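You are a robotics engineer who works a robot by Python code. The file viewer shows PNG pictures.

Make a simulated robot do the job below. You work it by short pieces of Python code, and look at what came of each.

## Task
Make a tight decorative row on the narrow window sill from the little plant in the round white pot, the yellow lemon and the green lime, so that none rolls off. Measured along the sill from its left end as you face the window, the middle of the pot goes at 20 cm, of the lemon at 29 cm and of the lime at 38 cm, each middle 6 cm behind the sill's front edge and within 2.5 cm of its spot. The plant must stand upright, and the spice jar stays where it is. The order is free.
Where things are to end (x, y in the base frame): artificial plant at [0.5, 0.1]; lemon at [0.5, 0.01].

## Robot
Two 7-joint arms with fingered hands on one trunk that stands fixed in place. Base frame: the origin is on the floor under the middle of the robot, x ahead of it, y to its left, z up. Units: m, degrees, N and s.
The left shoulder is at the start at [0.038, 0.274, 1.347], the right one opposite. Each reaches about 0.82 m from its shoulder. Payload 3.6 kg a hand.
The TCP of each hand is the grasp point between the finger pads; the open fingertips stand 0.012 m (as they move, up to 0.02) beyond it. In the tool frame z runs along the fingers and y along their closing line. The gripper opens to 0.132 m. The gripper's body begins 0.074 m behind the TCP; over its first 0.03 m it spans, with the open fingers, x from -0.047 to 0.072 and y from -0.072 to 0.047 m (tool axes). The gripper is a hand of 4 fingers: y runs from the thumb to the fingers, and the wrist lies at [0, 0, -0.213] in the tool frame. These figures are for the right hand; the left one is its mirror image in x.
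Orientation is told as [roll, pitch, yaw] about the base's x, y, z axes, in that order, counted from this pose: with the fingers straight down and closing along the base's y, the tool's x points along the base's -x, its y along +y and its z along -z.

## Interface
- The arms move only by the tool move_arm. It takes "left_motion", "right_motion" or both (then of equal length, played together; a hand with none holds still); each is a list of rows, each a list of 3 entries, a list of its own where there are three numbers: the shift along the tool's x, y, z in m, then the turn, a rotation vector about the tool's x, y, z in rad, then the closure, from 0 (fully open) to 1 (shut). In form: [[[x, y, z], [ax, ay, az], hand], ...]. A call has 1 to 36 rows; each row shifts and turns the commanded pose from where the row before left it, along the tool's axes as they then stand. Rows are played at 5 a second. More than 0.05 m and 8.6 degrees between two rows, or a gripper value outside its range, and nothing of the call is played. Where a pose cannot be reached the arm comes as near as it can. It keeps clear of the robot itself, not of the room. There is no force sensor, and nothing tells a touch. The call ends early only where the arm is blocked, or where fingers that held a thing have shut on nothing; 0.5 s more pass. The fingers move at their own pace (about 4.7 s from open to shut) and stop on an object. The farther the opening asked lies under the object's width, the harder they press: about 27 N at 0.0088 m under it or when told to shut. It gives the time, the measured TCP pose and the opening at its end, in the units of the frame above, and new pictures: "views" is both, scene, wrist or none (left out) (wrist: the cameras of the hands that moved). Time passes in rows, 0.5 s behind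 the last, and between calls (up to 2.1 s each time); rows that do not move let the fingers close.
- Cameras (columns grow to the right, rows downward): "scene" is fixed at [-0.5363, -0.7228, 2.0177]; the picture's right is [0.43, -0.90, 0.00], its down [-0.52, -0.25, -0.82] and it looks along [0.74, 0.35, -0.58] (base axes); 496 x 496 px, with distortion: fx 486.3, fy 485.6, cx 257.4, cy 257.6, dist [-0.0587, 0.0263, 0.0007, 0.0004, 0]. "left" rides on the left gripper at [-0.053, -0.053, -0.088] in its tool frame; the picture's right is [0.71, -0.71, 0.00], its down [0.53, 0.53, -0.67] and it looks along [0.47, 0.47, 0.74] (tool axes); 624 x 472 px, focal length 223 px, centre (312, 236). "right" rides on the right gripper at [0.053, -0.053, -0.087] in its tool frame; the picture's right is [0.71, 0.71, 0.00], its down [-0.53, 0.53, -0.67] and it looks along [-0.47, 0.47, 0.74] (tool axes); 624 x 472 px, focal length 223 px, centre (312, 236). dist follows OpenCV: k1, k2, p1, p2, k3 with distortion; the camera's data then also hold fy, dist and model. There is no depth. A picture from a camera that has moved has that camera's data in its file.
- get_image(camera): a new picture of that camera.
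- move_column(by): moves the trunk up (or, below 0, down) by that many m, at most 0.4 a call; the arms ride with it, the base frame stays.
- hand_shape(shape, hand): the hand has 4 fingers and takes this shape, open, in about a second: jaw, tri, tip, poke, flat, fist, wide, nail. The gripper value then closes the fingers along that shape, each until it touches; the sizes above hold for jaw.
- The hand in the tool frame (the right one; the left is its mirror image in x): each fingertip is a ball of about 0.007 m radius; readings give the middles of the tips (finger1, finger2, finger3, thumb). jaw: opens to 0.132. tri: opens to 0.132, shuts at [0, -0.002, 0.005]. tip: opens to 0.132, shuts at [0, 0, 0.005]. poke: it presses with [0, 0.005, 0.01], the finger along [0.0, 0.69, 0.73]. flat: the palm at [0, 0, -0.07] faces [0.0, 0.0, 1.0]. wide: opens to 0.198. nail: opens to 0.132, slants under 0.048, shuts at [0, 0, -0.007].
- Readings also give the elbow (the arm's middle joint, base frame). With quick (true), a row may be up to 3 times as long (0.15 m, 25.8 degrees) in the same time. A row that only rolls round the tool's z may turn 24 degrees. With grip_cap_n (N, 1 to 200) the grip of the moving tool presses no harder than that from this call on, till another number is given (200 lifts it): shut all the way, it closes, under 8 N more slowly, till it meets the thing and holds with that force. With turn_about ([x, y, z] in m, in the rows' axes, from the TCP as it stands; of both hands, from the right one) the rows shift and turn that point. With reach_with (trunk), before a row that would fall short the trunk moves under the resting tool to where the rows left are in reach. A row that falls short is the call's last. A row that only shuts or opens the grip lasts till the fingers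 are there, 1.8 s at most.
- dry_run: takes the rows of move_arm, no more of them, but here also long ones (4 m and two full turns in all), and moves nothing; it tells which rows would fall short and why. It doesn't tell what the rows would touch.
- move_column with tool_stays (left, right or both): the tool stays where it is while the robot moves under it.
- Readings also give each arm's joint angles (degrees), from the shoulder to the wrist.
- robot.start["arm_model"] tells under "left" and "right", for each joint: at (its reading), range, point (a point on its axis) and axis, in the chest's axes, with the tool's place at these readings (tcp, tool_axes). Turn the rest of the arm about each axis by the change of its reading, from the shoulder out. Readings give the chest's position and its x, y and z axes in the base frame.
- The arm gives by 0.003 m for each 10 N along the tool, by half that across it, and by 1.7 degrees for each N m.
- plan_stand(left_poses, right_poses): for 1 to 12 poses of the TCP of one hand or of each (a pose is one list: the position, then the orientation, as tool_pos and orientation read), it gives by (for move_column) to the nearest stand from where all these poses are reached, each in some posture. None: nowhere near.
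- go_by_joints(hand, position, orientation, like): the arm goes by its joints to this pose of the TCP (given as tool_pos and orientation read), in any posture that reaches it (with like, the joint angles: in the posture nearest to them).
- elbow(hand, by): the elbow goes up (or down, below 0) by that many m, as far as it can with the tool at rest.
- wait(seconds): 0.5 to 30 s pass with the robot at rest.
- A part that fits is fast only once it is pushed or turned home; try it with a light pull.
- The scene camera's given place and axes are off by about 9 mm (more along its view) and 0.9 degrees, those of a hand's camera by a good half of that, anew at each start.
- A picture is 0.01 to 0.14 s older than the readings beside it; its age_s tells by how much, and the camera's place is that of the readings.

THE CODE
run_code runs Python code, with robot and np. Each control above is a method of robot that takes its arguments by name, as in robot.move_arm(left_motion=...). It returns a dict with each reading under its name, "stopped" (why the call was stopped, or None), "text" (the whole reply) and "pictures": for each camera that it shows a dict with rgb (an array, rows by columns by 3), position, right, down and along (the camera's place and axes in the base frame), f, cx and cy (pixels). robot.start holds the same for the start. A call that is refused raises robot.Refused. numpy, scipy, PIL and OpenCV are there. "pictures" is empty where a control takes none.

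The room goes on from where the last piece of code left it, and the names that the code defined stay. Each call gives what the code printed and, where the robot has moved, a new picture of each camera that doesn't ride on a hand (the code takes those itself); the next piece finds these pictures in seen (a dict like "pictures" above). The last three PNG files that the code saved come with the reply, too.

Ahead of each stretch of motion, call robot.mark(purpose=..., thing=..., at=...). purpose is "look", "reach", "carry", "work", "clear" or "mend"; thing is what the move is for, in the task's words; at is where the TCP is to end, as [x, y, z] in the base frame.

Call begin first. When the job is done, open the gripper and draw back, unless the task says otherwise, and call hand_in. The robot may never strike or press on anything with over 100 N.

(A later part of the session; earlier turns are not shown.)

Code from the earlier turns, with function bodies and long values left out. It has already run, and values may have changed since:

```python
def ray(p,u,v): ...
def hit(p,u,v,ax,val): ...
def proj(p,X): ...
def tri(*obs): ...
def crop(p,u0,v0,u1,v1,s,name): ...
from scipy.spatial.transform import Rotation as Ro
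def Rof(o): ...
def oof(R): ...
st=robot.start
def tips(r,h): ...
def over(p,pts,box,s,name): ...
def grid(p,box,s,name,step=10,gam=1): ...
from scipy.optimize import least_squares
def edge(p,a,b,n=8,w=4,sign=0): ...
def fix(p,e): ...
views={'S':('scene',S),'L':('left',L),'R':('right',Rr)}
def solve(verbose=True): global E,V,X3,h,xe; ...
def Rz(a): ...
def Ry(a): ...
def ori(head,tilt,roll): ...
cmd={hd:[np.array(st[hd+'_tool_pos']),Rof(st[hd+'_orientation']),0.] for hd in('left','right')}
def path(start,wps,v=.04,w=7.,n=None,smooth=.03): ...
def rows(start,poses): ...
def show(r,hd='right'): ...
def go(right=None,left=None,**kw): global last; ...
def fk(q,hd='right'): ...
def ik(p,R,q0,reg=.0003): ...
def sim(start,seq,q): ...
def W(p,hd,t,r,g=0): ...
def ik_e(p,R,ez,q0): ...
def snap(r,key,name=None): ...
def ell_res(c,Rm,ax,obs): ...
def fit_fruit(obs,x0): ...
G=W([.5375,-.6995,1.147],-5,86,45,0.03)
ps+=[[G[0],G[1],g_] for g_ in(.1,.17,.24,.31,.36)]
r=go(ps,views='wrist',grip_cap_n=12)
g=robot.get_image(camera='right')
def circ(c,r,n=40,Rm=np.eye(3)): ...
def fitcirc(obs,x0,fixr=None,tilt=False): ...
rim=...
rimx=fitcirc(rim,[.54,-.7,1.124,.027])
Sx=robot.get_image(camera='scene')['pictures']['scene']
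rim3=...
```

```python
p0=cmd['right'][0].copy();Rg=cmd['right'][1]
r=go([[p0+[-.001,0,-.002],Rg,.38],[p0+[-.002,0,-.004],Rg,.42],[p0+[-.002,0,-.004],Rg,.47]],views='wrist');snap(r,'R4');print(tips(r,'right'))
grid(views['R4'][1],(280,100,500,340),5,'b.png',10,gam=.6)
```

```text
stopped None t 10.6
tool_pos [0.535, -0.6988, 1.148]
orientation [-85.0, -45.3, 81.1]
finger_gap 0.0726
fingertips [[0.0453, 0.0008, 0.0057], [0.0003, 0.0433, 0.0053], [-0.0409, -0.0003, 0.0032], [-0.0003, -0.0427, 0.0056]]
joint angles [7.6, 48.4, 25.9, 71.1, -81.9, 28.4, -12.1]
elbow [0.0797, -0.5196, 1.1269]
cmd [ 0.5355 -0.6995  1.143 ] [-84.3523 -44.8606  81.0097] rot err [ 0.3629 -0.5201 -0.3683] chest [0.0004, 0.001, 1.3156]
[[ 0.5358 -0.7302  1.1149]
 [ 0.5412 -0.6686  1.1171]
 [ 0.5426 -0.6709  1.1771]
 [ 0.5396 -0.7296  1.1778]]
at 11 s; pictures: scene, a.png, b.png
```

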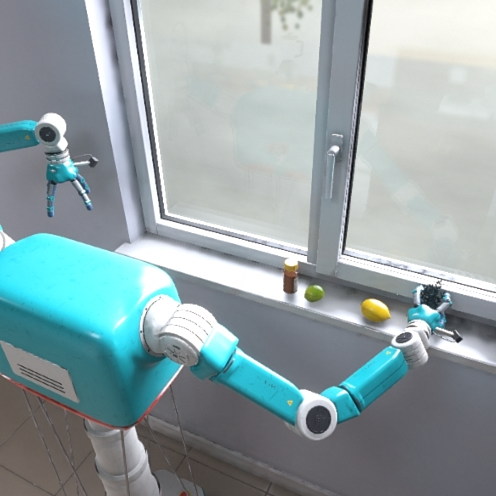

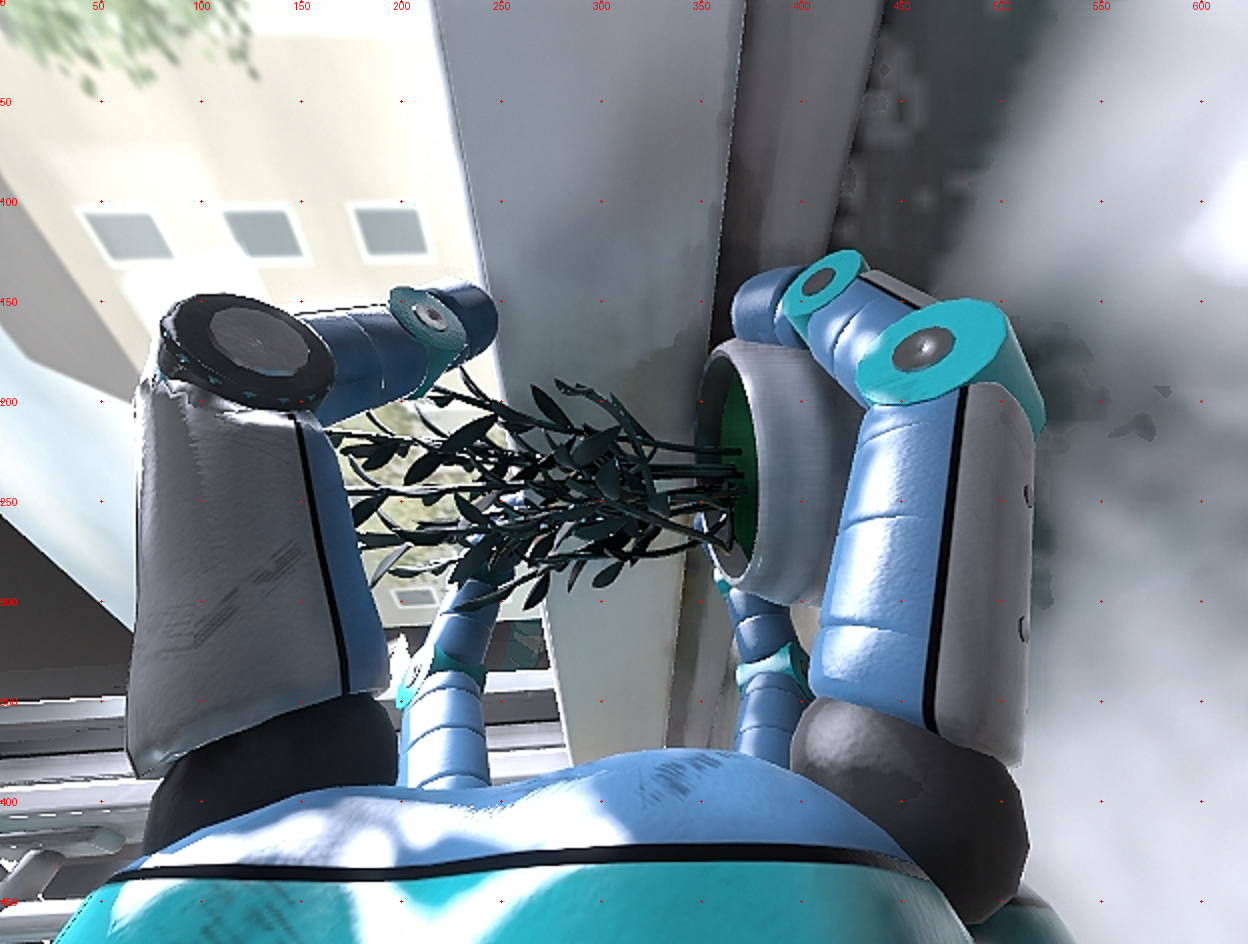

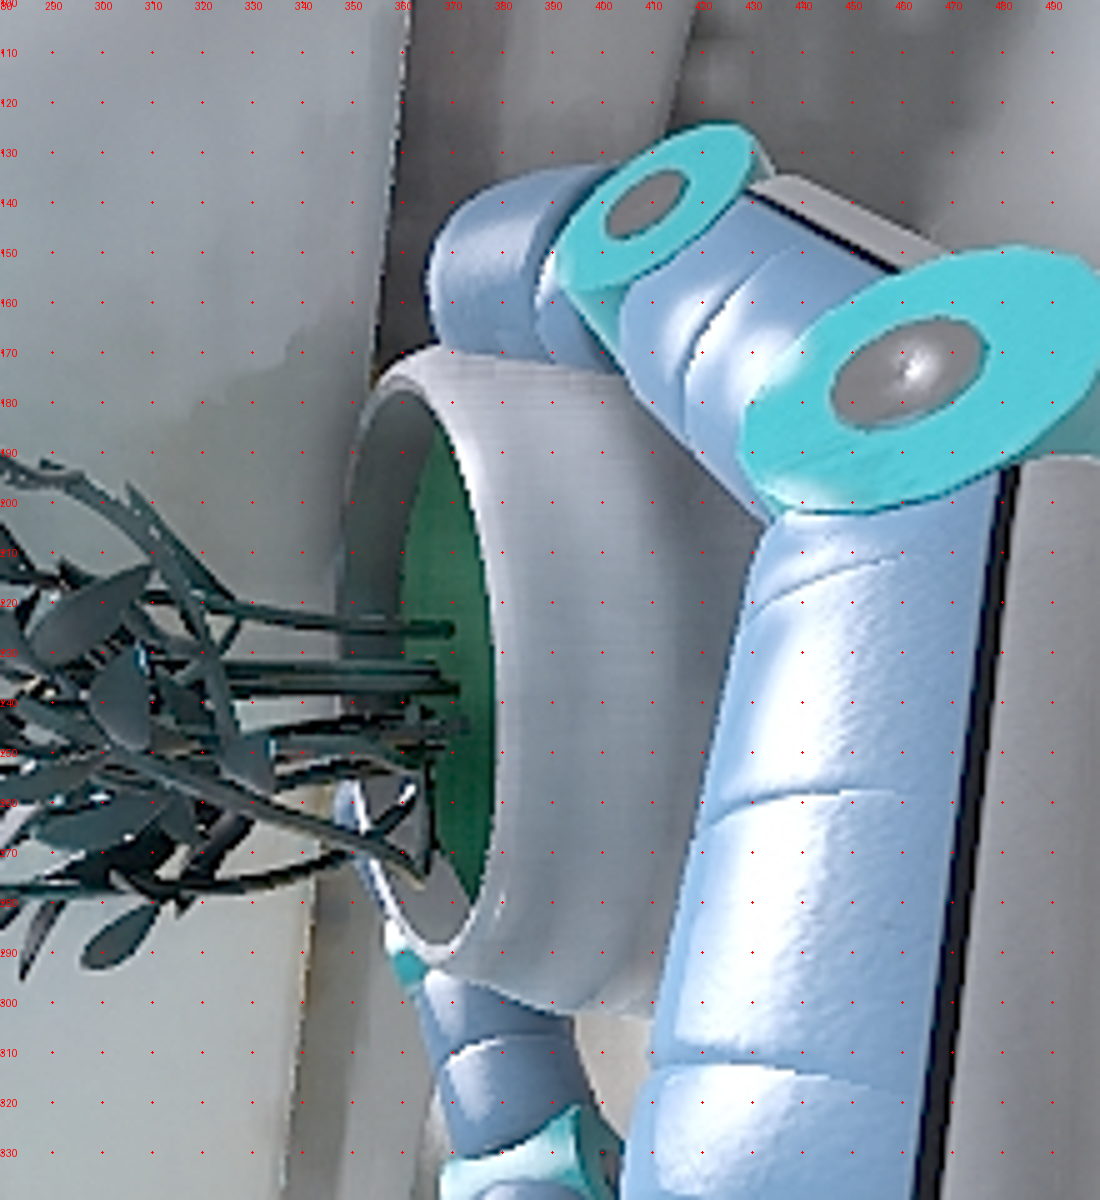

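```python
robot.mark(purpose='carry',thing='little plant in the round white pot',at=[.5,.1,1.148])
p0=cmd['right'][0].copy()
r=go([[p0+[0,0,.003],Rg,.55],[p0+[0,0,.005],Rg,.7],[p0+[0,0,.005],Rg,1.],[p0+[-.002,0,.008],Rg,1.],[p0+[-.007,.001,.013],Rg,1.],[p0+[-.013,.002,.018],Rg,1.]],views='wrist');snap(r,'R5');print(tips(r,'right'))
grid(views['R5'][1],(280,100,500,340),5,'b.png',10,gam=.6)
```

```text
stopped None t 12.4
tool_pos [0.5219, -0.6956, 1.1605]
orientation [-84.3, -45.1, 80.8]
finger_gap 0.0652
fingertips [[0.0361, 0.0001, 0.0038], [0.0, 0.0351, 0.004], [-0.0384, 0.0009, 0.003], [0.0002, -0.0405, 0.0043]]
joint angles [3.6, 50.8, 25.7, 76.1, -83.7, 27.1, -5.9]
elbow [0.0625, -0.5293, 1.1316]
cmd [ 0.5225 -0.6975  1.161 ] [-84.3523 -44.8606  81.0097] rot err [ 0.2422 -0.0013 -0.1727] chest [0.0009, -0.0005, 1.3164]
[[ 0.5216 -0.721   1.1346]
 [ 0.5264 -0.671   1.1356]
 [ 0.5292 -0.6685  1.1869]
 [ 0.5256 -0.7249  1.1885]]
at 12 s; pictures: scene, a.png, b.png
```

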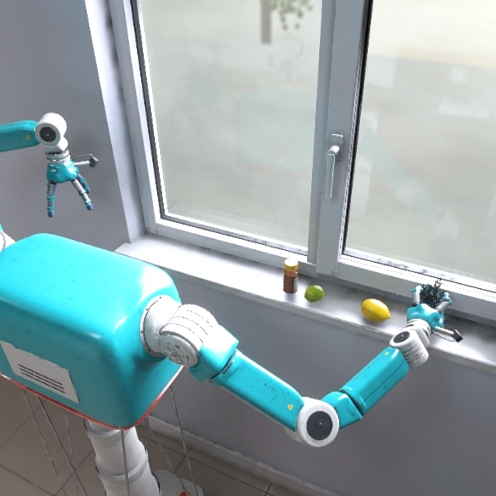

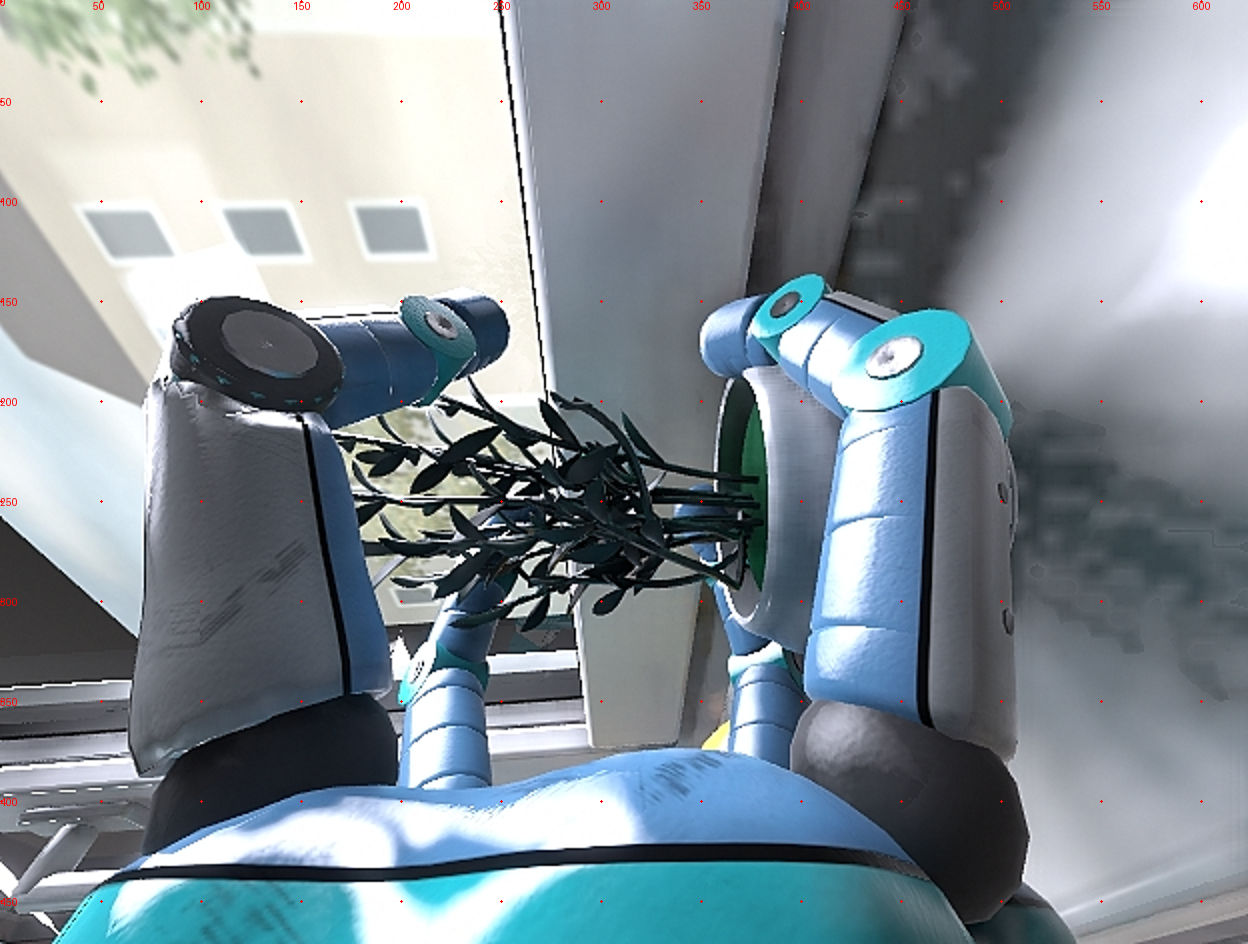

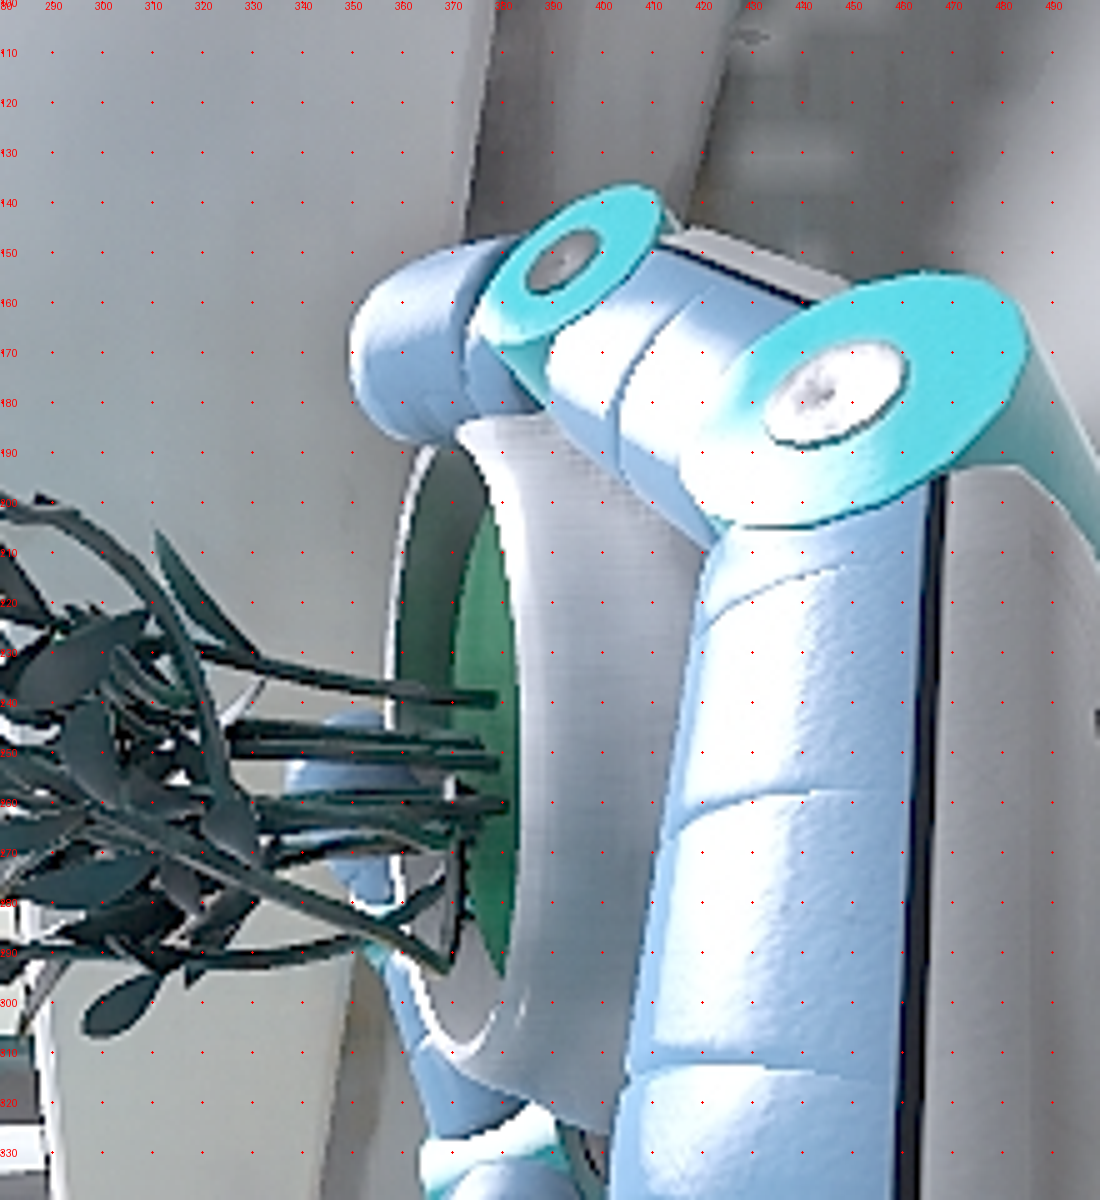

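```python
g=robot.get_image(camera='right');snap(g,'R6')
grid(views['R6'][1],(150,130,450,350),4,'b.png',10,gam=.6)
grid(views['R3'][1],(150,130,450,350),4,'c.png',10,gam=.6)
print(np.abs(views['R6'][1]['rgb'].astype(float)-views['R5'][1]['rgb'])[150:330,180:420].mean())
```

```text
3.588425925925926
at 12 s; pictures: a.png, b.png, c.png
```

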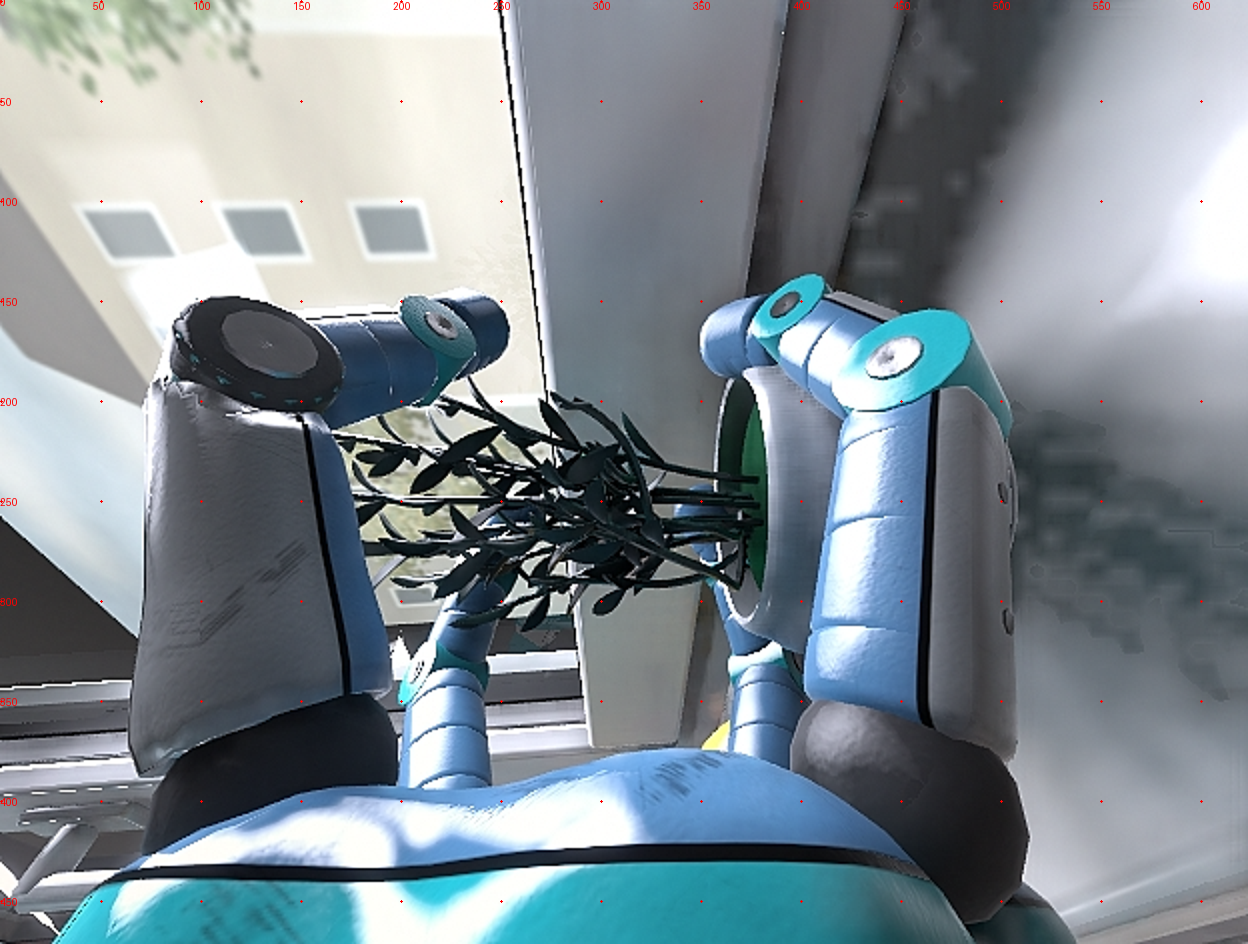

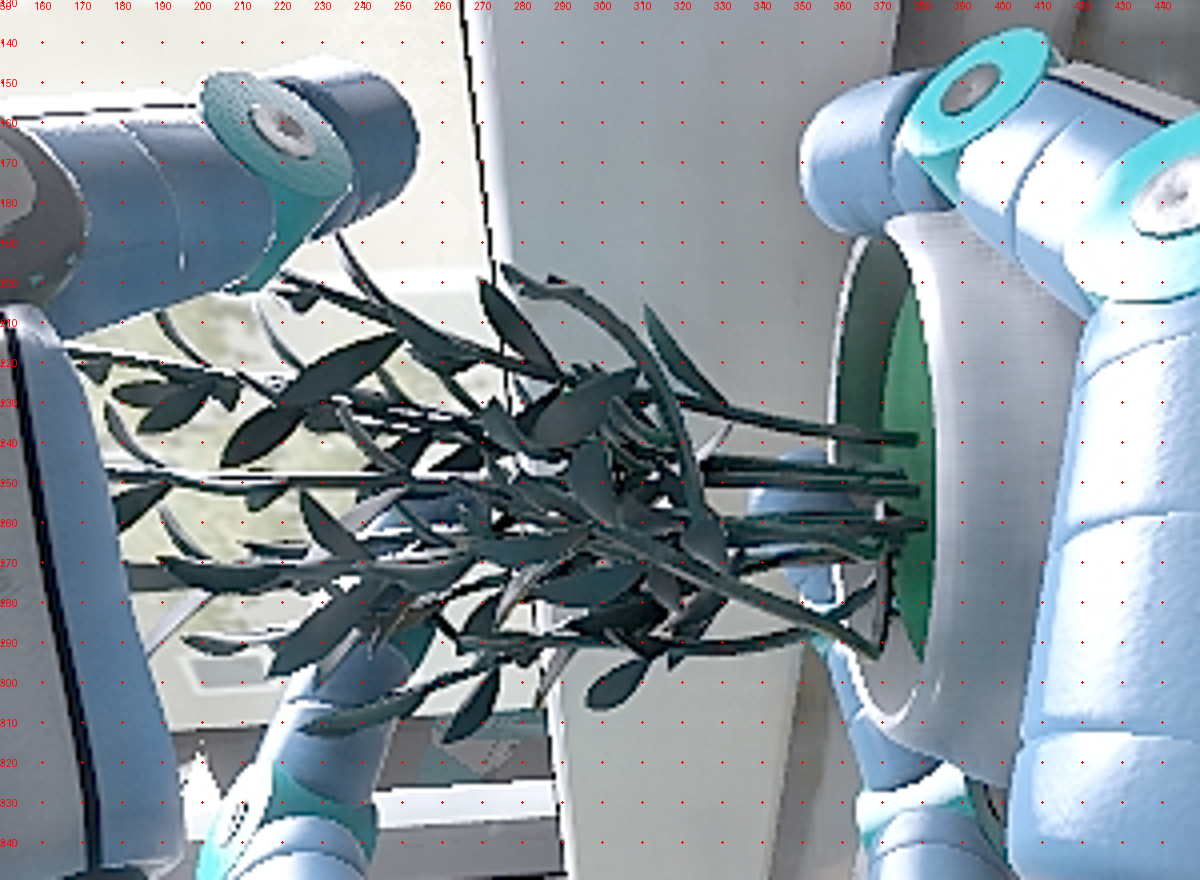

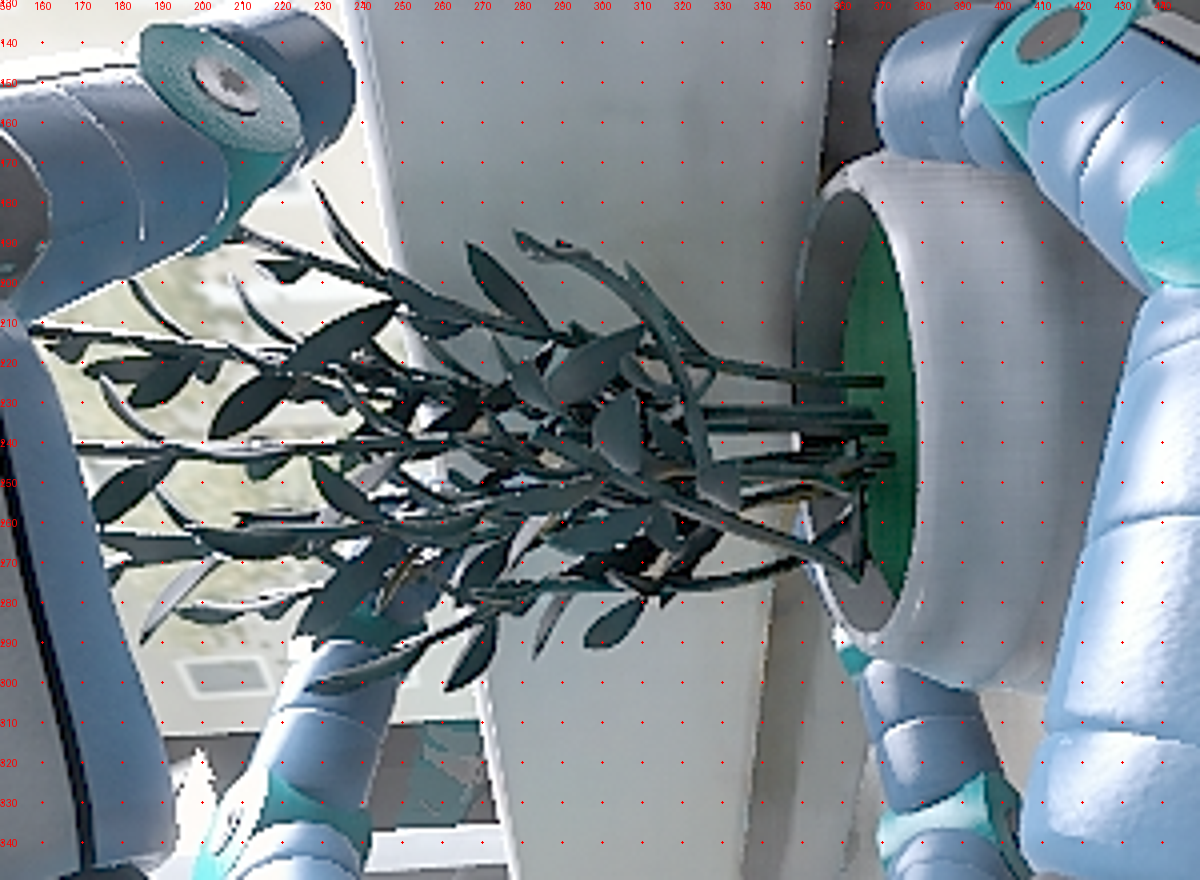

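```python
rim6=[(374,187),(380,199),(383,218),(384,245),(384,270),(382.5,294),(378,308),(372,311),(365,302),(359.5,282),(357.5,240),(358.5,215),(361,199),(365,189.5)]
xs=[fitcirc([('R6',rim6)],[.517,-.695,1.135,.026],fixr=rr,tilt=True) for rr in(.0275,.026)]
x3b=fitcirc([('R3',rim3)],rimx[:4],fixr=.026,tilt=True)
x6=xs[1];Rt=Ro.from_rotvec([x6[4],x6[5],0]).as_matrix()
Rm=Rof(last['right_orientation']);pm=np.array(last['right_tool_pos'])
rim_t=Rm.T@(x6[:3]-pm);up_t=Rm.T@Rt[:,2];print(rim_t,up_t,'up',Rt[:,2])
Rpl=Rz(72)@Rt.T@Rg
ppl=np.array([.5,.1,x3b[2]])-Rpl@rim_t;print(ppl,Rpl[:,2])
print(ppl+np.array(st['right_fingertips'])@Rpl.T)
```

```text
[ 0.5095 -0.6946  1.1359 38.5767 -0.0285  0.1036] 0.537847661125049
[ 0.5054 -0.6981  1.1375 -1.4083 -0.0285  0.1036] 0.537847657450844
[  0.5333  -0.6987   1.1242 -32.8551  -0.0155  -0.0003] 0.34140479277758723
[ 0.0199  0.0141 -0.0145] [-0.7357 -0.6766  0.0305] up [0.1034 0.0284 0.9942]
[0.5024 0.1139 1.1488] [0.3899 0.9203 0.0309]
[[0.5497 0.1007 1.0964]
 [0.4569 0.1405 1.1003]
 [0.4588 0.1368 1.2015]
 [0.5535 0.0964 1.1988]]
at 12 s; pictures: none, as the robot has not moved
```

```python
Rc=Ro.from_rotvec(-.65*np.array([x6[4],x6[5],0])).as_matrix()@Rg
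Rpl=Rz(69)@Rc;ppl=np.array([.5,.1,x3b[2]])-Rpl@rim_t;print(ppl)
wps=[[np.array([.50,-.68,1.24]),Rz(6)@Rg,1],[np.array([.45,-.47,1.285]),Rz(32)@Rg,1],[np.array([.45,-.22,1.285]),Rz(56)@Rg,1],[ppl+[-.008,-.03,.07],Rpl,1],[ppl+[0,0,.016],Rpl,1]]
ps=path(cmd['right'],wps,v=.034)
d=robot.dry_run(right_motion=rows(cmd['right'],ps));print(len(ps),d['text'])
sim(cmd['right'],wps,np.array(last['right_joint angles']))
if 'every row is in reach' in d['text']:
    r=go(ps,views='wrist');snap(r,'R7')
```

```text
[0.5032 0.1147 1.1483]
30 every row is in reach
right fingertips at the last pose, as now bent (base frame): [[0.528, 0.107, 1.139], [0.483, 0.129, 1.141], [0.482, 0.129, 1.192], [0.532, 0.106, 1.192]]
[ 0.5  -0.68  1.24] [ -1.  59.  30.  84. -81.  33.   3.] 0.0 elbow [ 0.04 -0.56  1.17]
[ 0.45  -0.47   1.285] [-10.  59.  32. 115. -75.  40.  13.] 0.0 elbow [ 0.   -0.56  1.17]
[ 0.45  -0.22   1.285] [ 15.  58.  -2. 130. -94.  34.  34.] 0.0 elbow [ 0.11 -0.54  1.17]
[0.4952 0.0847 1.2183] [  40.   15.  -37.  103. -128.   30.   37.] 0.0 elbow [ 0.25 -0.32  1.1 ]
[0.5032 0.1147 1.1643] [  40.   13.  -43.   93. -125.   19.   31.] 0.0 elbow [ 0.25 -0.31  1.1 ]
stopped None t 18.8
tool_pos [0.505, 0.1156, 1.165]
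orientation [-89.7, -46.4, 153.7]
finger_gap 0.0647
fingertips [[0.0361, 0.0001, 0.0038], [-0.0004, 0.0342, 0.0044], [-0.0384, 0.0009, 0.003], [0.0002, -0.0405, 0.0043]]
joint angles [41.6, 14.5, -45.3, 92.9, -127.2, 17.7, 35.7]
elbow [0.2524, -0.3125, 1.1039]
cmd [0.5032 0.1147 1.1643] [-89.6409 -46.3907 153.7916] rot err [ 0.0407 -0.0096 -0.1344] chest [0.0014, -0.0002, 1.3168]
at 19 s; pictures: scene, a.png
```

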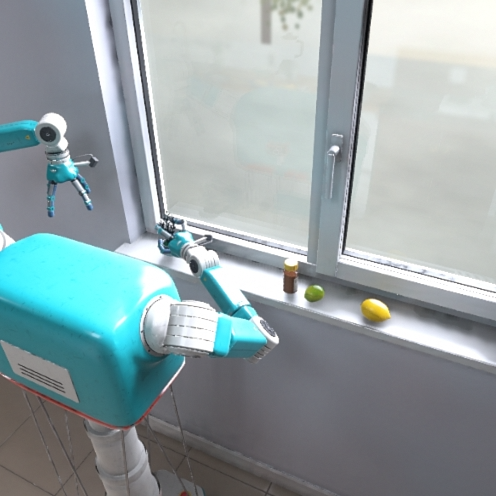

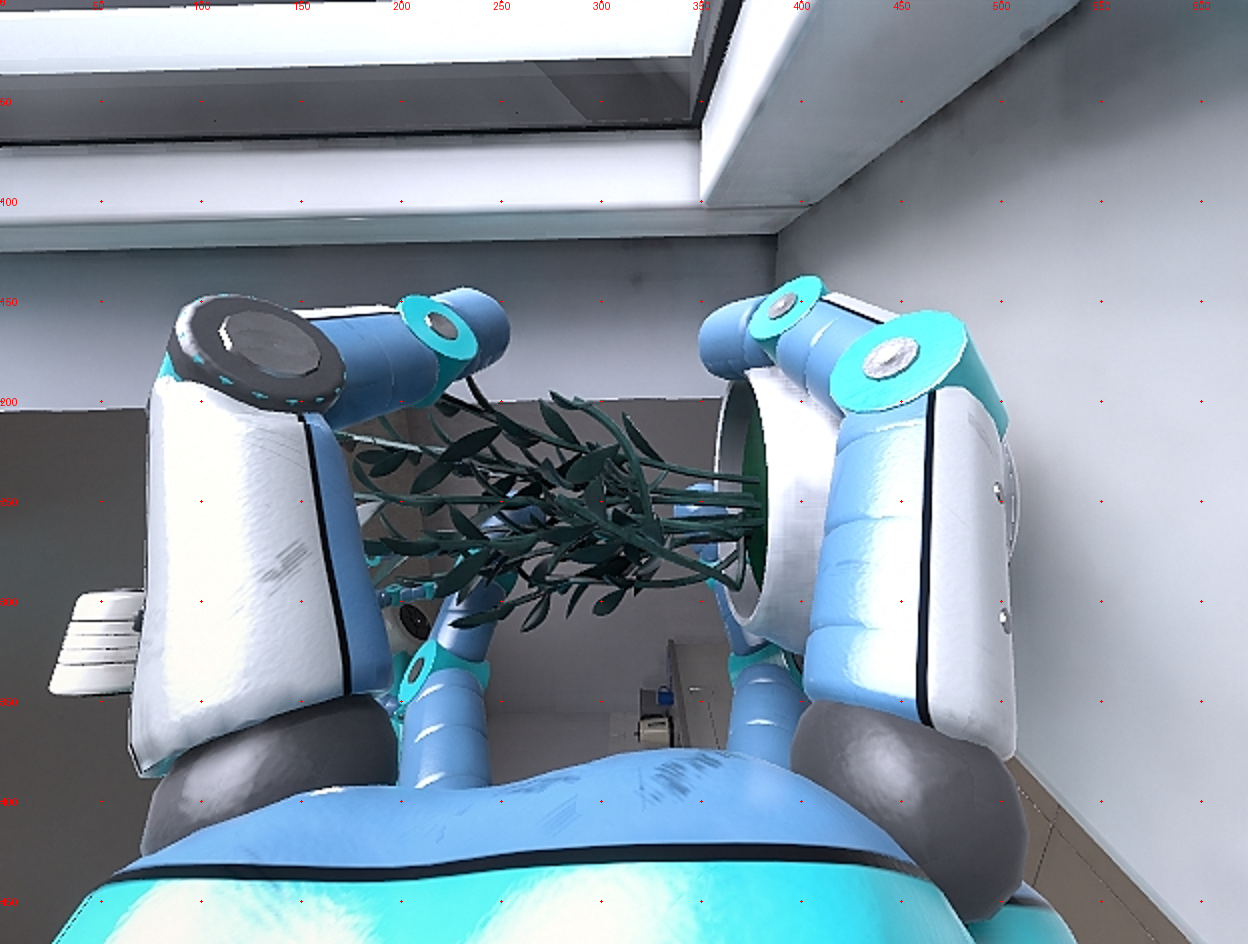

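```python
print([hit(V['R7'],*uv,2,1.083) for uv in[(508,378),(607,471)]],[hit(V['R7'],*uv,0,.58) for uv in[(538,1),(405,103),(388,116)]])
pd_=ppl+[-.001,0,-.0015]
r=go(path(cmd['right'],[[pd_,Rpl,1]],n=5),views='wrist');snap(r,'R8')
```

```text
[array([0.4429, 0.0871, 1.083 ]), array([0.4459, 0.0547, 1.083 ])] [array([0.58  , 0.1008, 1.0927]), array([0.58  , 0.2095, 1.0906]), array([0.58  , 0.2519, 1.0898])]
stopped None t 20.1
tool_pos [0.5055, 0.1151, 1.1498]
orientation [-90.0, -46.5, 153.9]
finger_gap 0.0644
fingertips [[0.0361, 0.0001, 0.0038], [-0.0004, 0.0342, 0.0044], [-0.0384, 0.0009, 0.003], [0.0002, -0.0405, 0.0043]]
joint angles [41.4, 15.2, -47.6, 91.3, -125.2, 14.3, 33.8]
elbow [0.2517, -0.317, 1.1053]
cmd [0.5022 0.1147 1.1468] [-89.6409 -46.3907 153.7916] rot err [ 0.2703 -0.0109 -0.1518] chest [0.0009, -0.0004, 1.3168]
at 20 s; pictures: scene, a.png
```

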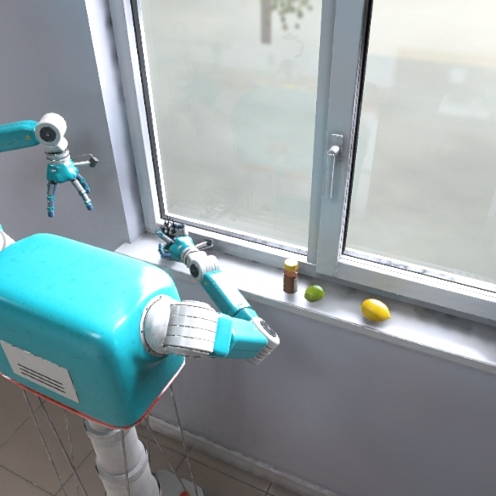

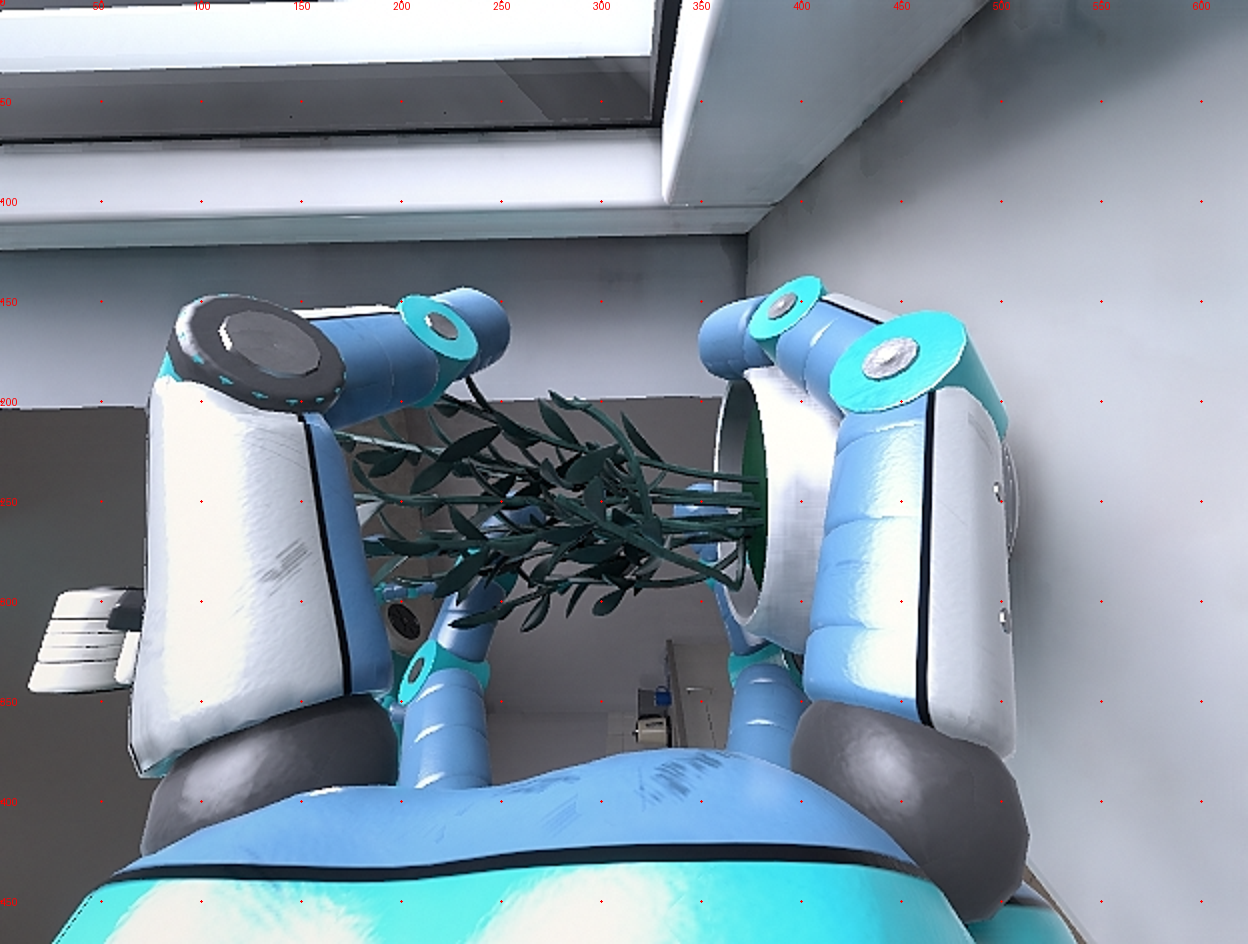

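```python
a_=Rpl[:,2];pb=pd_-a_*.075+[0,0,.022]
robot.mark(purpose='clear',thing='little plant in the round white pot',at=pb.tolist())
ps=[[pd_+[.001,0,.001],Rpl,.5],[pd_+[.001,0,.002],Rpl,.4],[pd_+[.001,0,.003],Rpl,.3],[pd_+[.001,0,.003],Rpl,0.]]
r=go(ps,views='wrist');snap(r,'R9','b.png')
if r['right_finger_gap']>.12:
    r=go(path(cmd['right'],[[pb,Rpl,0]],v=.02),views='wrist');snap(r,'R10')
```

```text
stopped None t 22.2
tool_pos [0.5055, 0.1152, 1.1502]
orientation [-89.5, -46.3, 153.6]
finger_gap 0.1318
fingertips [[0.073, -0.0004, 0.0053], [-0.0011, 0.0733, 0.0052], [-0.0733, -0.0002, 0.005], [-0.0007, -0.0725, 0.0055]]
joint angles [41.2, 15.0, -47.1, 91.6, -125.6, 15.2, 34.0]
elbow [0.2535, -0.3144, 1.101]
cmd [0.5032 0.1147 1.1498] [-89.6409 -46.3907 153.7916] rot err [-0.1274 -0.0382 -0.0896] chest [0.0012, -0.0002, 1.3168]
stopped None t 23.7
tool_pos [0.4709, 0.0483, 1.1698]
orientation [-89.5, -46.4, 153.5]
finger_gap 0.1318
fingertips [[0.073, -0.0004, 0.0053], [-0.0011, 0.0733, 0.0052], [-0.0733, -0.0002, 0.005], [-0.0007, -0.0725, 0.0055]]
joint angles [33.7, 24.4, -42.2, 108.1, -127.0, 21.3, 37.8]
elbow [0.2222, -0.3756, 1.0905]
cmd [0.4694 0.0473 1.1691] [-89.6409 -46.3907 153.7916] rot err [-0.0829  0.0515 -0.1895] chest [0.0011, -0.0004, 1.3164]
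at 24 s; pictures: scene, b.png, a.png
```

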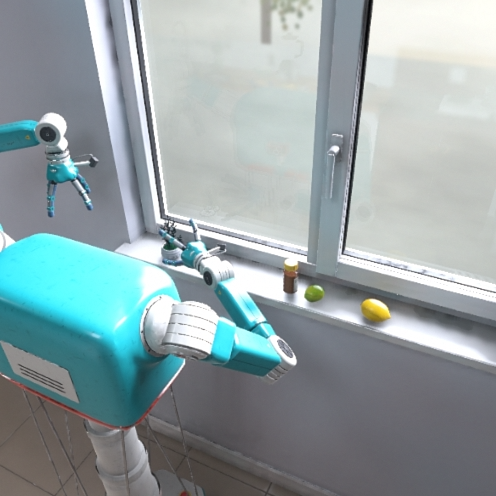

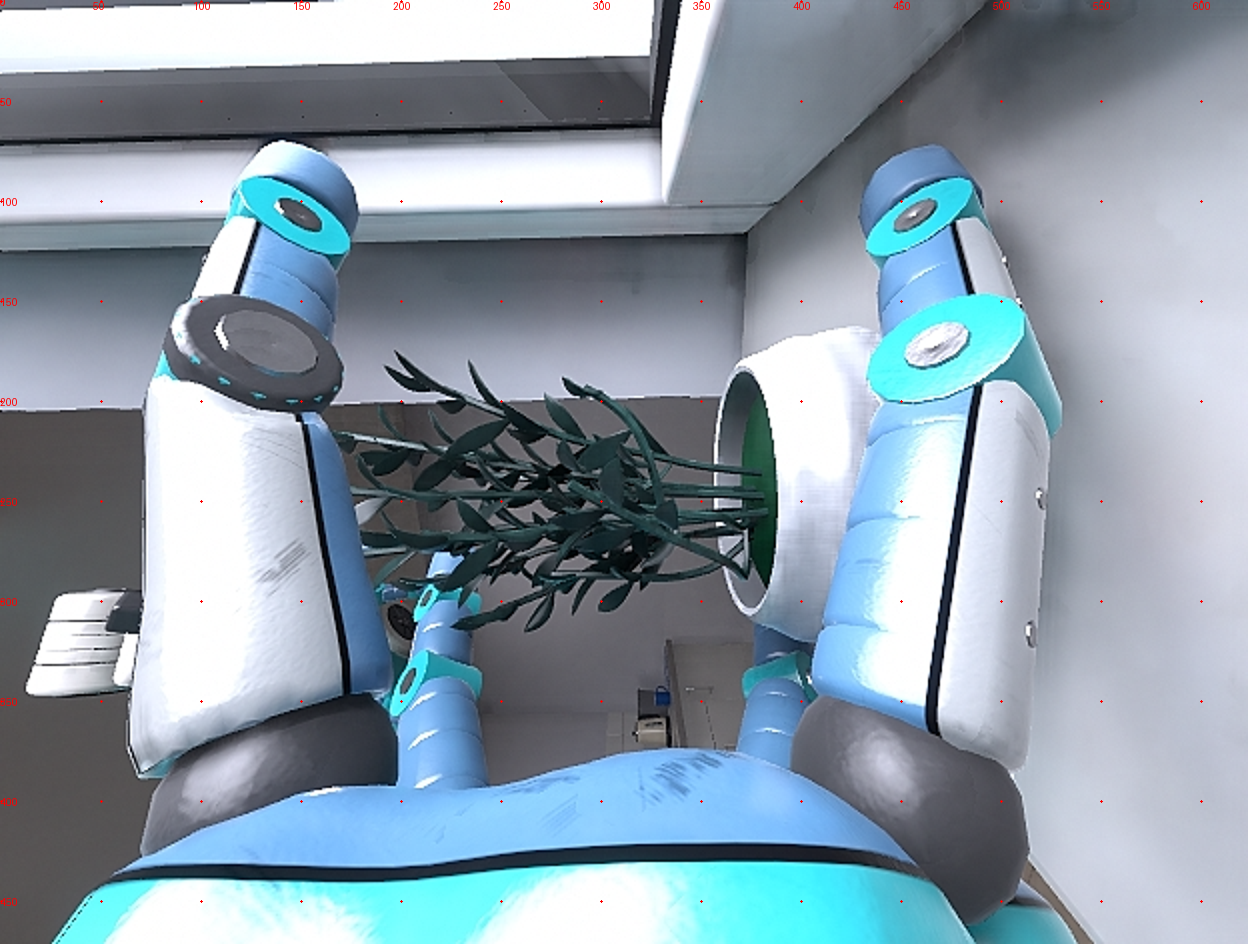

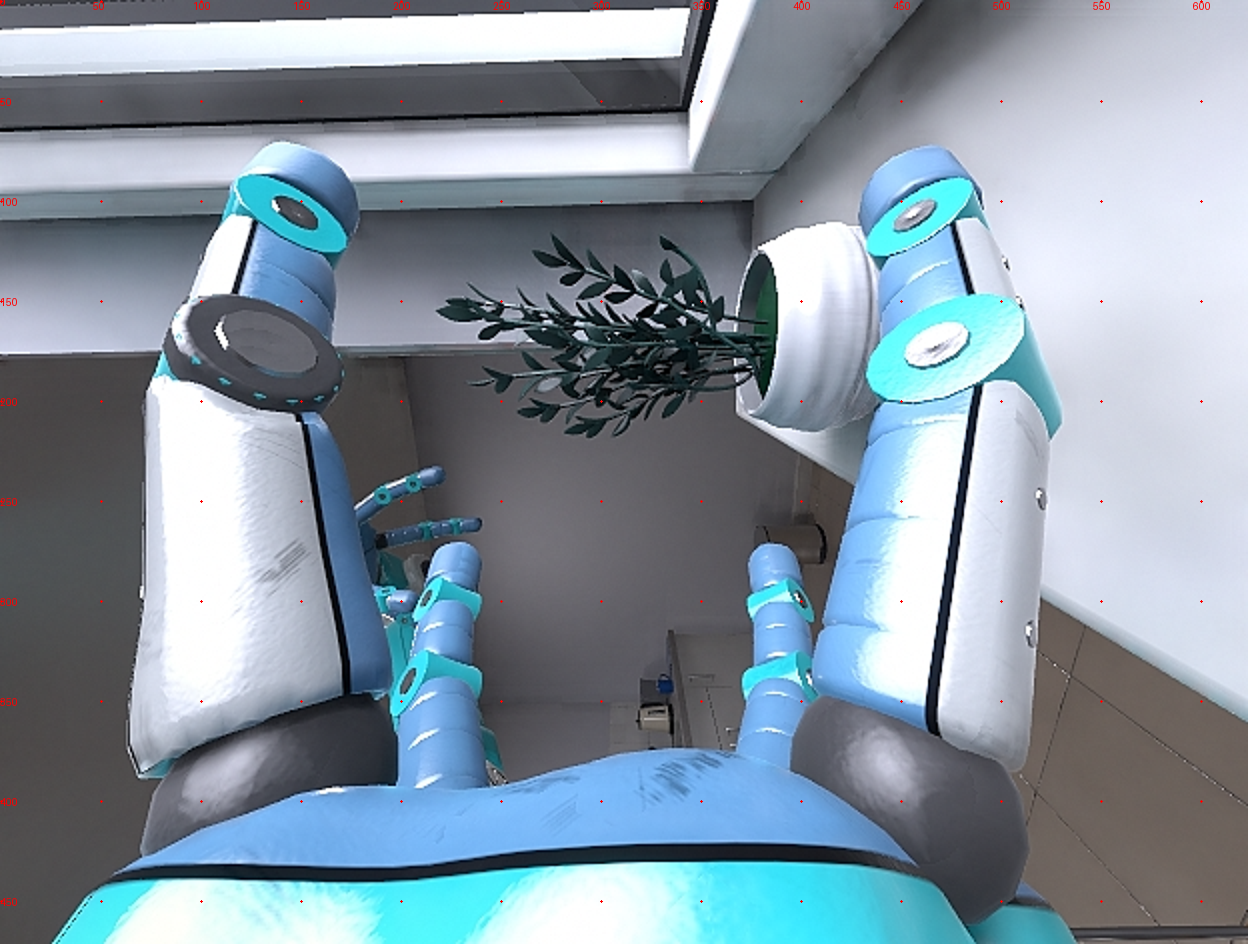

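```python
xp=fitcirc([('R9',[(372,181),(382,198),(387.5,225),(388.5,255),(385,289),(375,308),(363,290),(357,250),(358,215),(364,191)]),('R10',[(380,123.5),(387,138),(388.5,165),(385,195),(376,210),(368,195),(366.5,165),(371,135)])],[.5,.1,1.124,.026])
wps=[W([.42,-.09,1.235],52,72,35,0),W([.40,-.30,1.26],25,42,-5,.1),W([.462,-.552,1.205],-2,12,-45,.18)]
ps=path(cmd['right'],wps,v=.042,w=7.5)
d=robot.dry_run(right_motion=rows(cmd['right'],ps));print(len(ps),d['text'])
sim(cmd['right'],wps,np.array(last['right_joint angles']))
if 'every row is in reach' in d['text'] and np.linalg.norm(xp[:2]-[.5,.1])<.015:
    robot.mark(purpose='reach',thing='yellow lemon',at=[.487,-.56,1.112])
    r=go(ps,views='wrist');snap(r,'R11')
```

```text
[ 0.4978  0.1092  1.1236  0.028  -0.     -0.    ] 0.8515769725234481
25 right hand would fall short: row 9 (row 9: joint 4 at its end (1 is at the shoulder); short by 0.023 m and 7.0 degrees; another posture of the arm reaches the last pose; with reach_with the robot looks for a place from which the rows are in reach)
right fingertips at the last pose, as now bent (base frame): [[0.414, -0.499, 1.189], [0.515, -0.502, 1.211], [0.511, -0.605, 1.211], [0.41, -0.602, 1.189]]
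[ 0.42  -0.09   1.235] [  29.   37.  -19.  139. -132.   64.   70.] 0.0 elbow [ 0.2  -0.45  1.11]
[ 0.4  -0.3   1.26] [  34.   49.   12.  138. -109.  111.  122.] 0.0 elbow [ 0.2  -0.5   1.18]
[ 0.462 -0.552  1.205] [  37.   66.    4.   86. -116.  115.  142.] 0.0 elbow [ 0.18 -0.55  1.25]
at 24 s; pictures: scene
```

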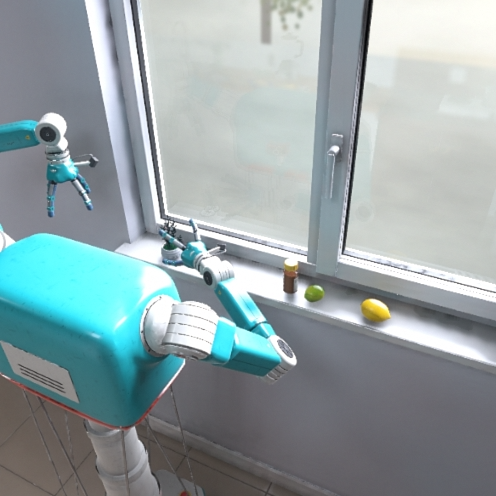

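```python
wps=[W([.44,-.09,1.24],60,70,25,0),W([.43,-.30,1.265],45,38,-28,.1),W([.462,-.552,1.205],-2,12,-45,.18)]
ps=path(cmd['right'],wps,v=.042,w=7.5)
d=robot.dry_run(right_motion=rows(cmd['right'],ps));print(len(ps),d['text'])
sim(cmd['right'],wps,np.array(last['right_joint angles']))
if 'every row is in reach' in d['text']:
    robot.mark(purpose='reach',thing='yellow lemon',at=[.487,-.56,1.112])
    r=go(ps,views='wrist');snap(r,'R11')
```

```text
25 every row is in reach
right fingertips at the last pose, as now bent (base frame): [[0.414, -0.499, 1.19], [0.515, -0.502, 1.211], [0.511, -0.606, 1.211], [0.41, -0.602, 1.189]]
[ 0.44 -0.09  1.24] [  35.   43.  -21.  130. -115.   57.   70.] 0.0 elbow [ 0.22 -0.47  1.15]
[ 0.43  -0.3    1.265] [ 36.  66.  -0. 122. -90.  91. 124.] 0.0 elbow [ 0.18 -0.55  1.25]
[ 0.462 -0.552  1.205] [  37.   76.   -9.   86. -103.  104.  146.] 0.0 elbow [ 0.16 -0.57  1.29]
stopped None t 29.0
tool_pos [0.462, -0.5535, 1.2047]
orientation [8.5, -8.3, -47.7]
finger_gap 0.1093
fingertips [[0.0608, 0.0004, 0.0058], [0.0, 0.0612, 0.0063], [-0.0618, -0.0007, 0.0052], [0.0004, -0.0612, 0.0047]]
joint angles [37.9, 78.9, -12.3, 86.2, -100.4, 101.4, 146.8]
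elbow [0.1462, -0.573, 1.3049]
cmd [ 0.462 -0.552  1.205] [  8.5476  -8.454  -47.6329] rot err [ 0.0822  0.1385 -0.074 ] chest [0.0003, -0.0011, 1.3176]
at 29 s; pictures: scene, a.png
```

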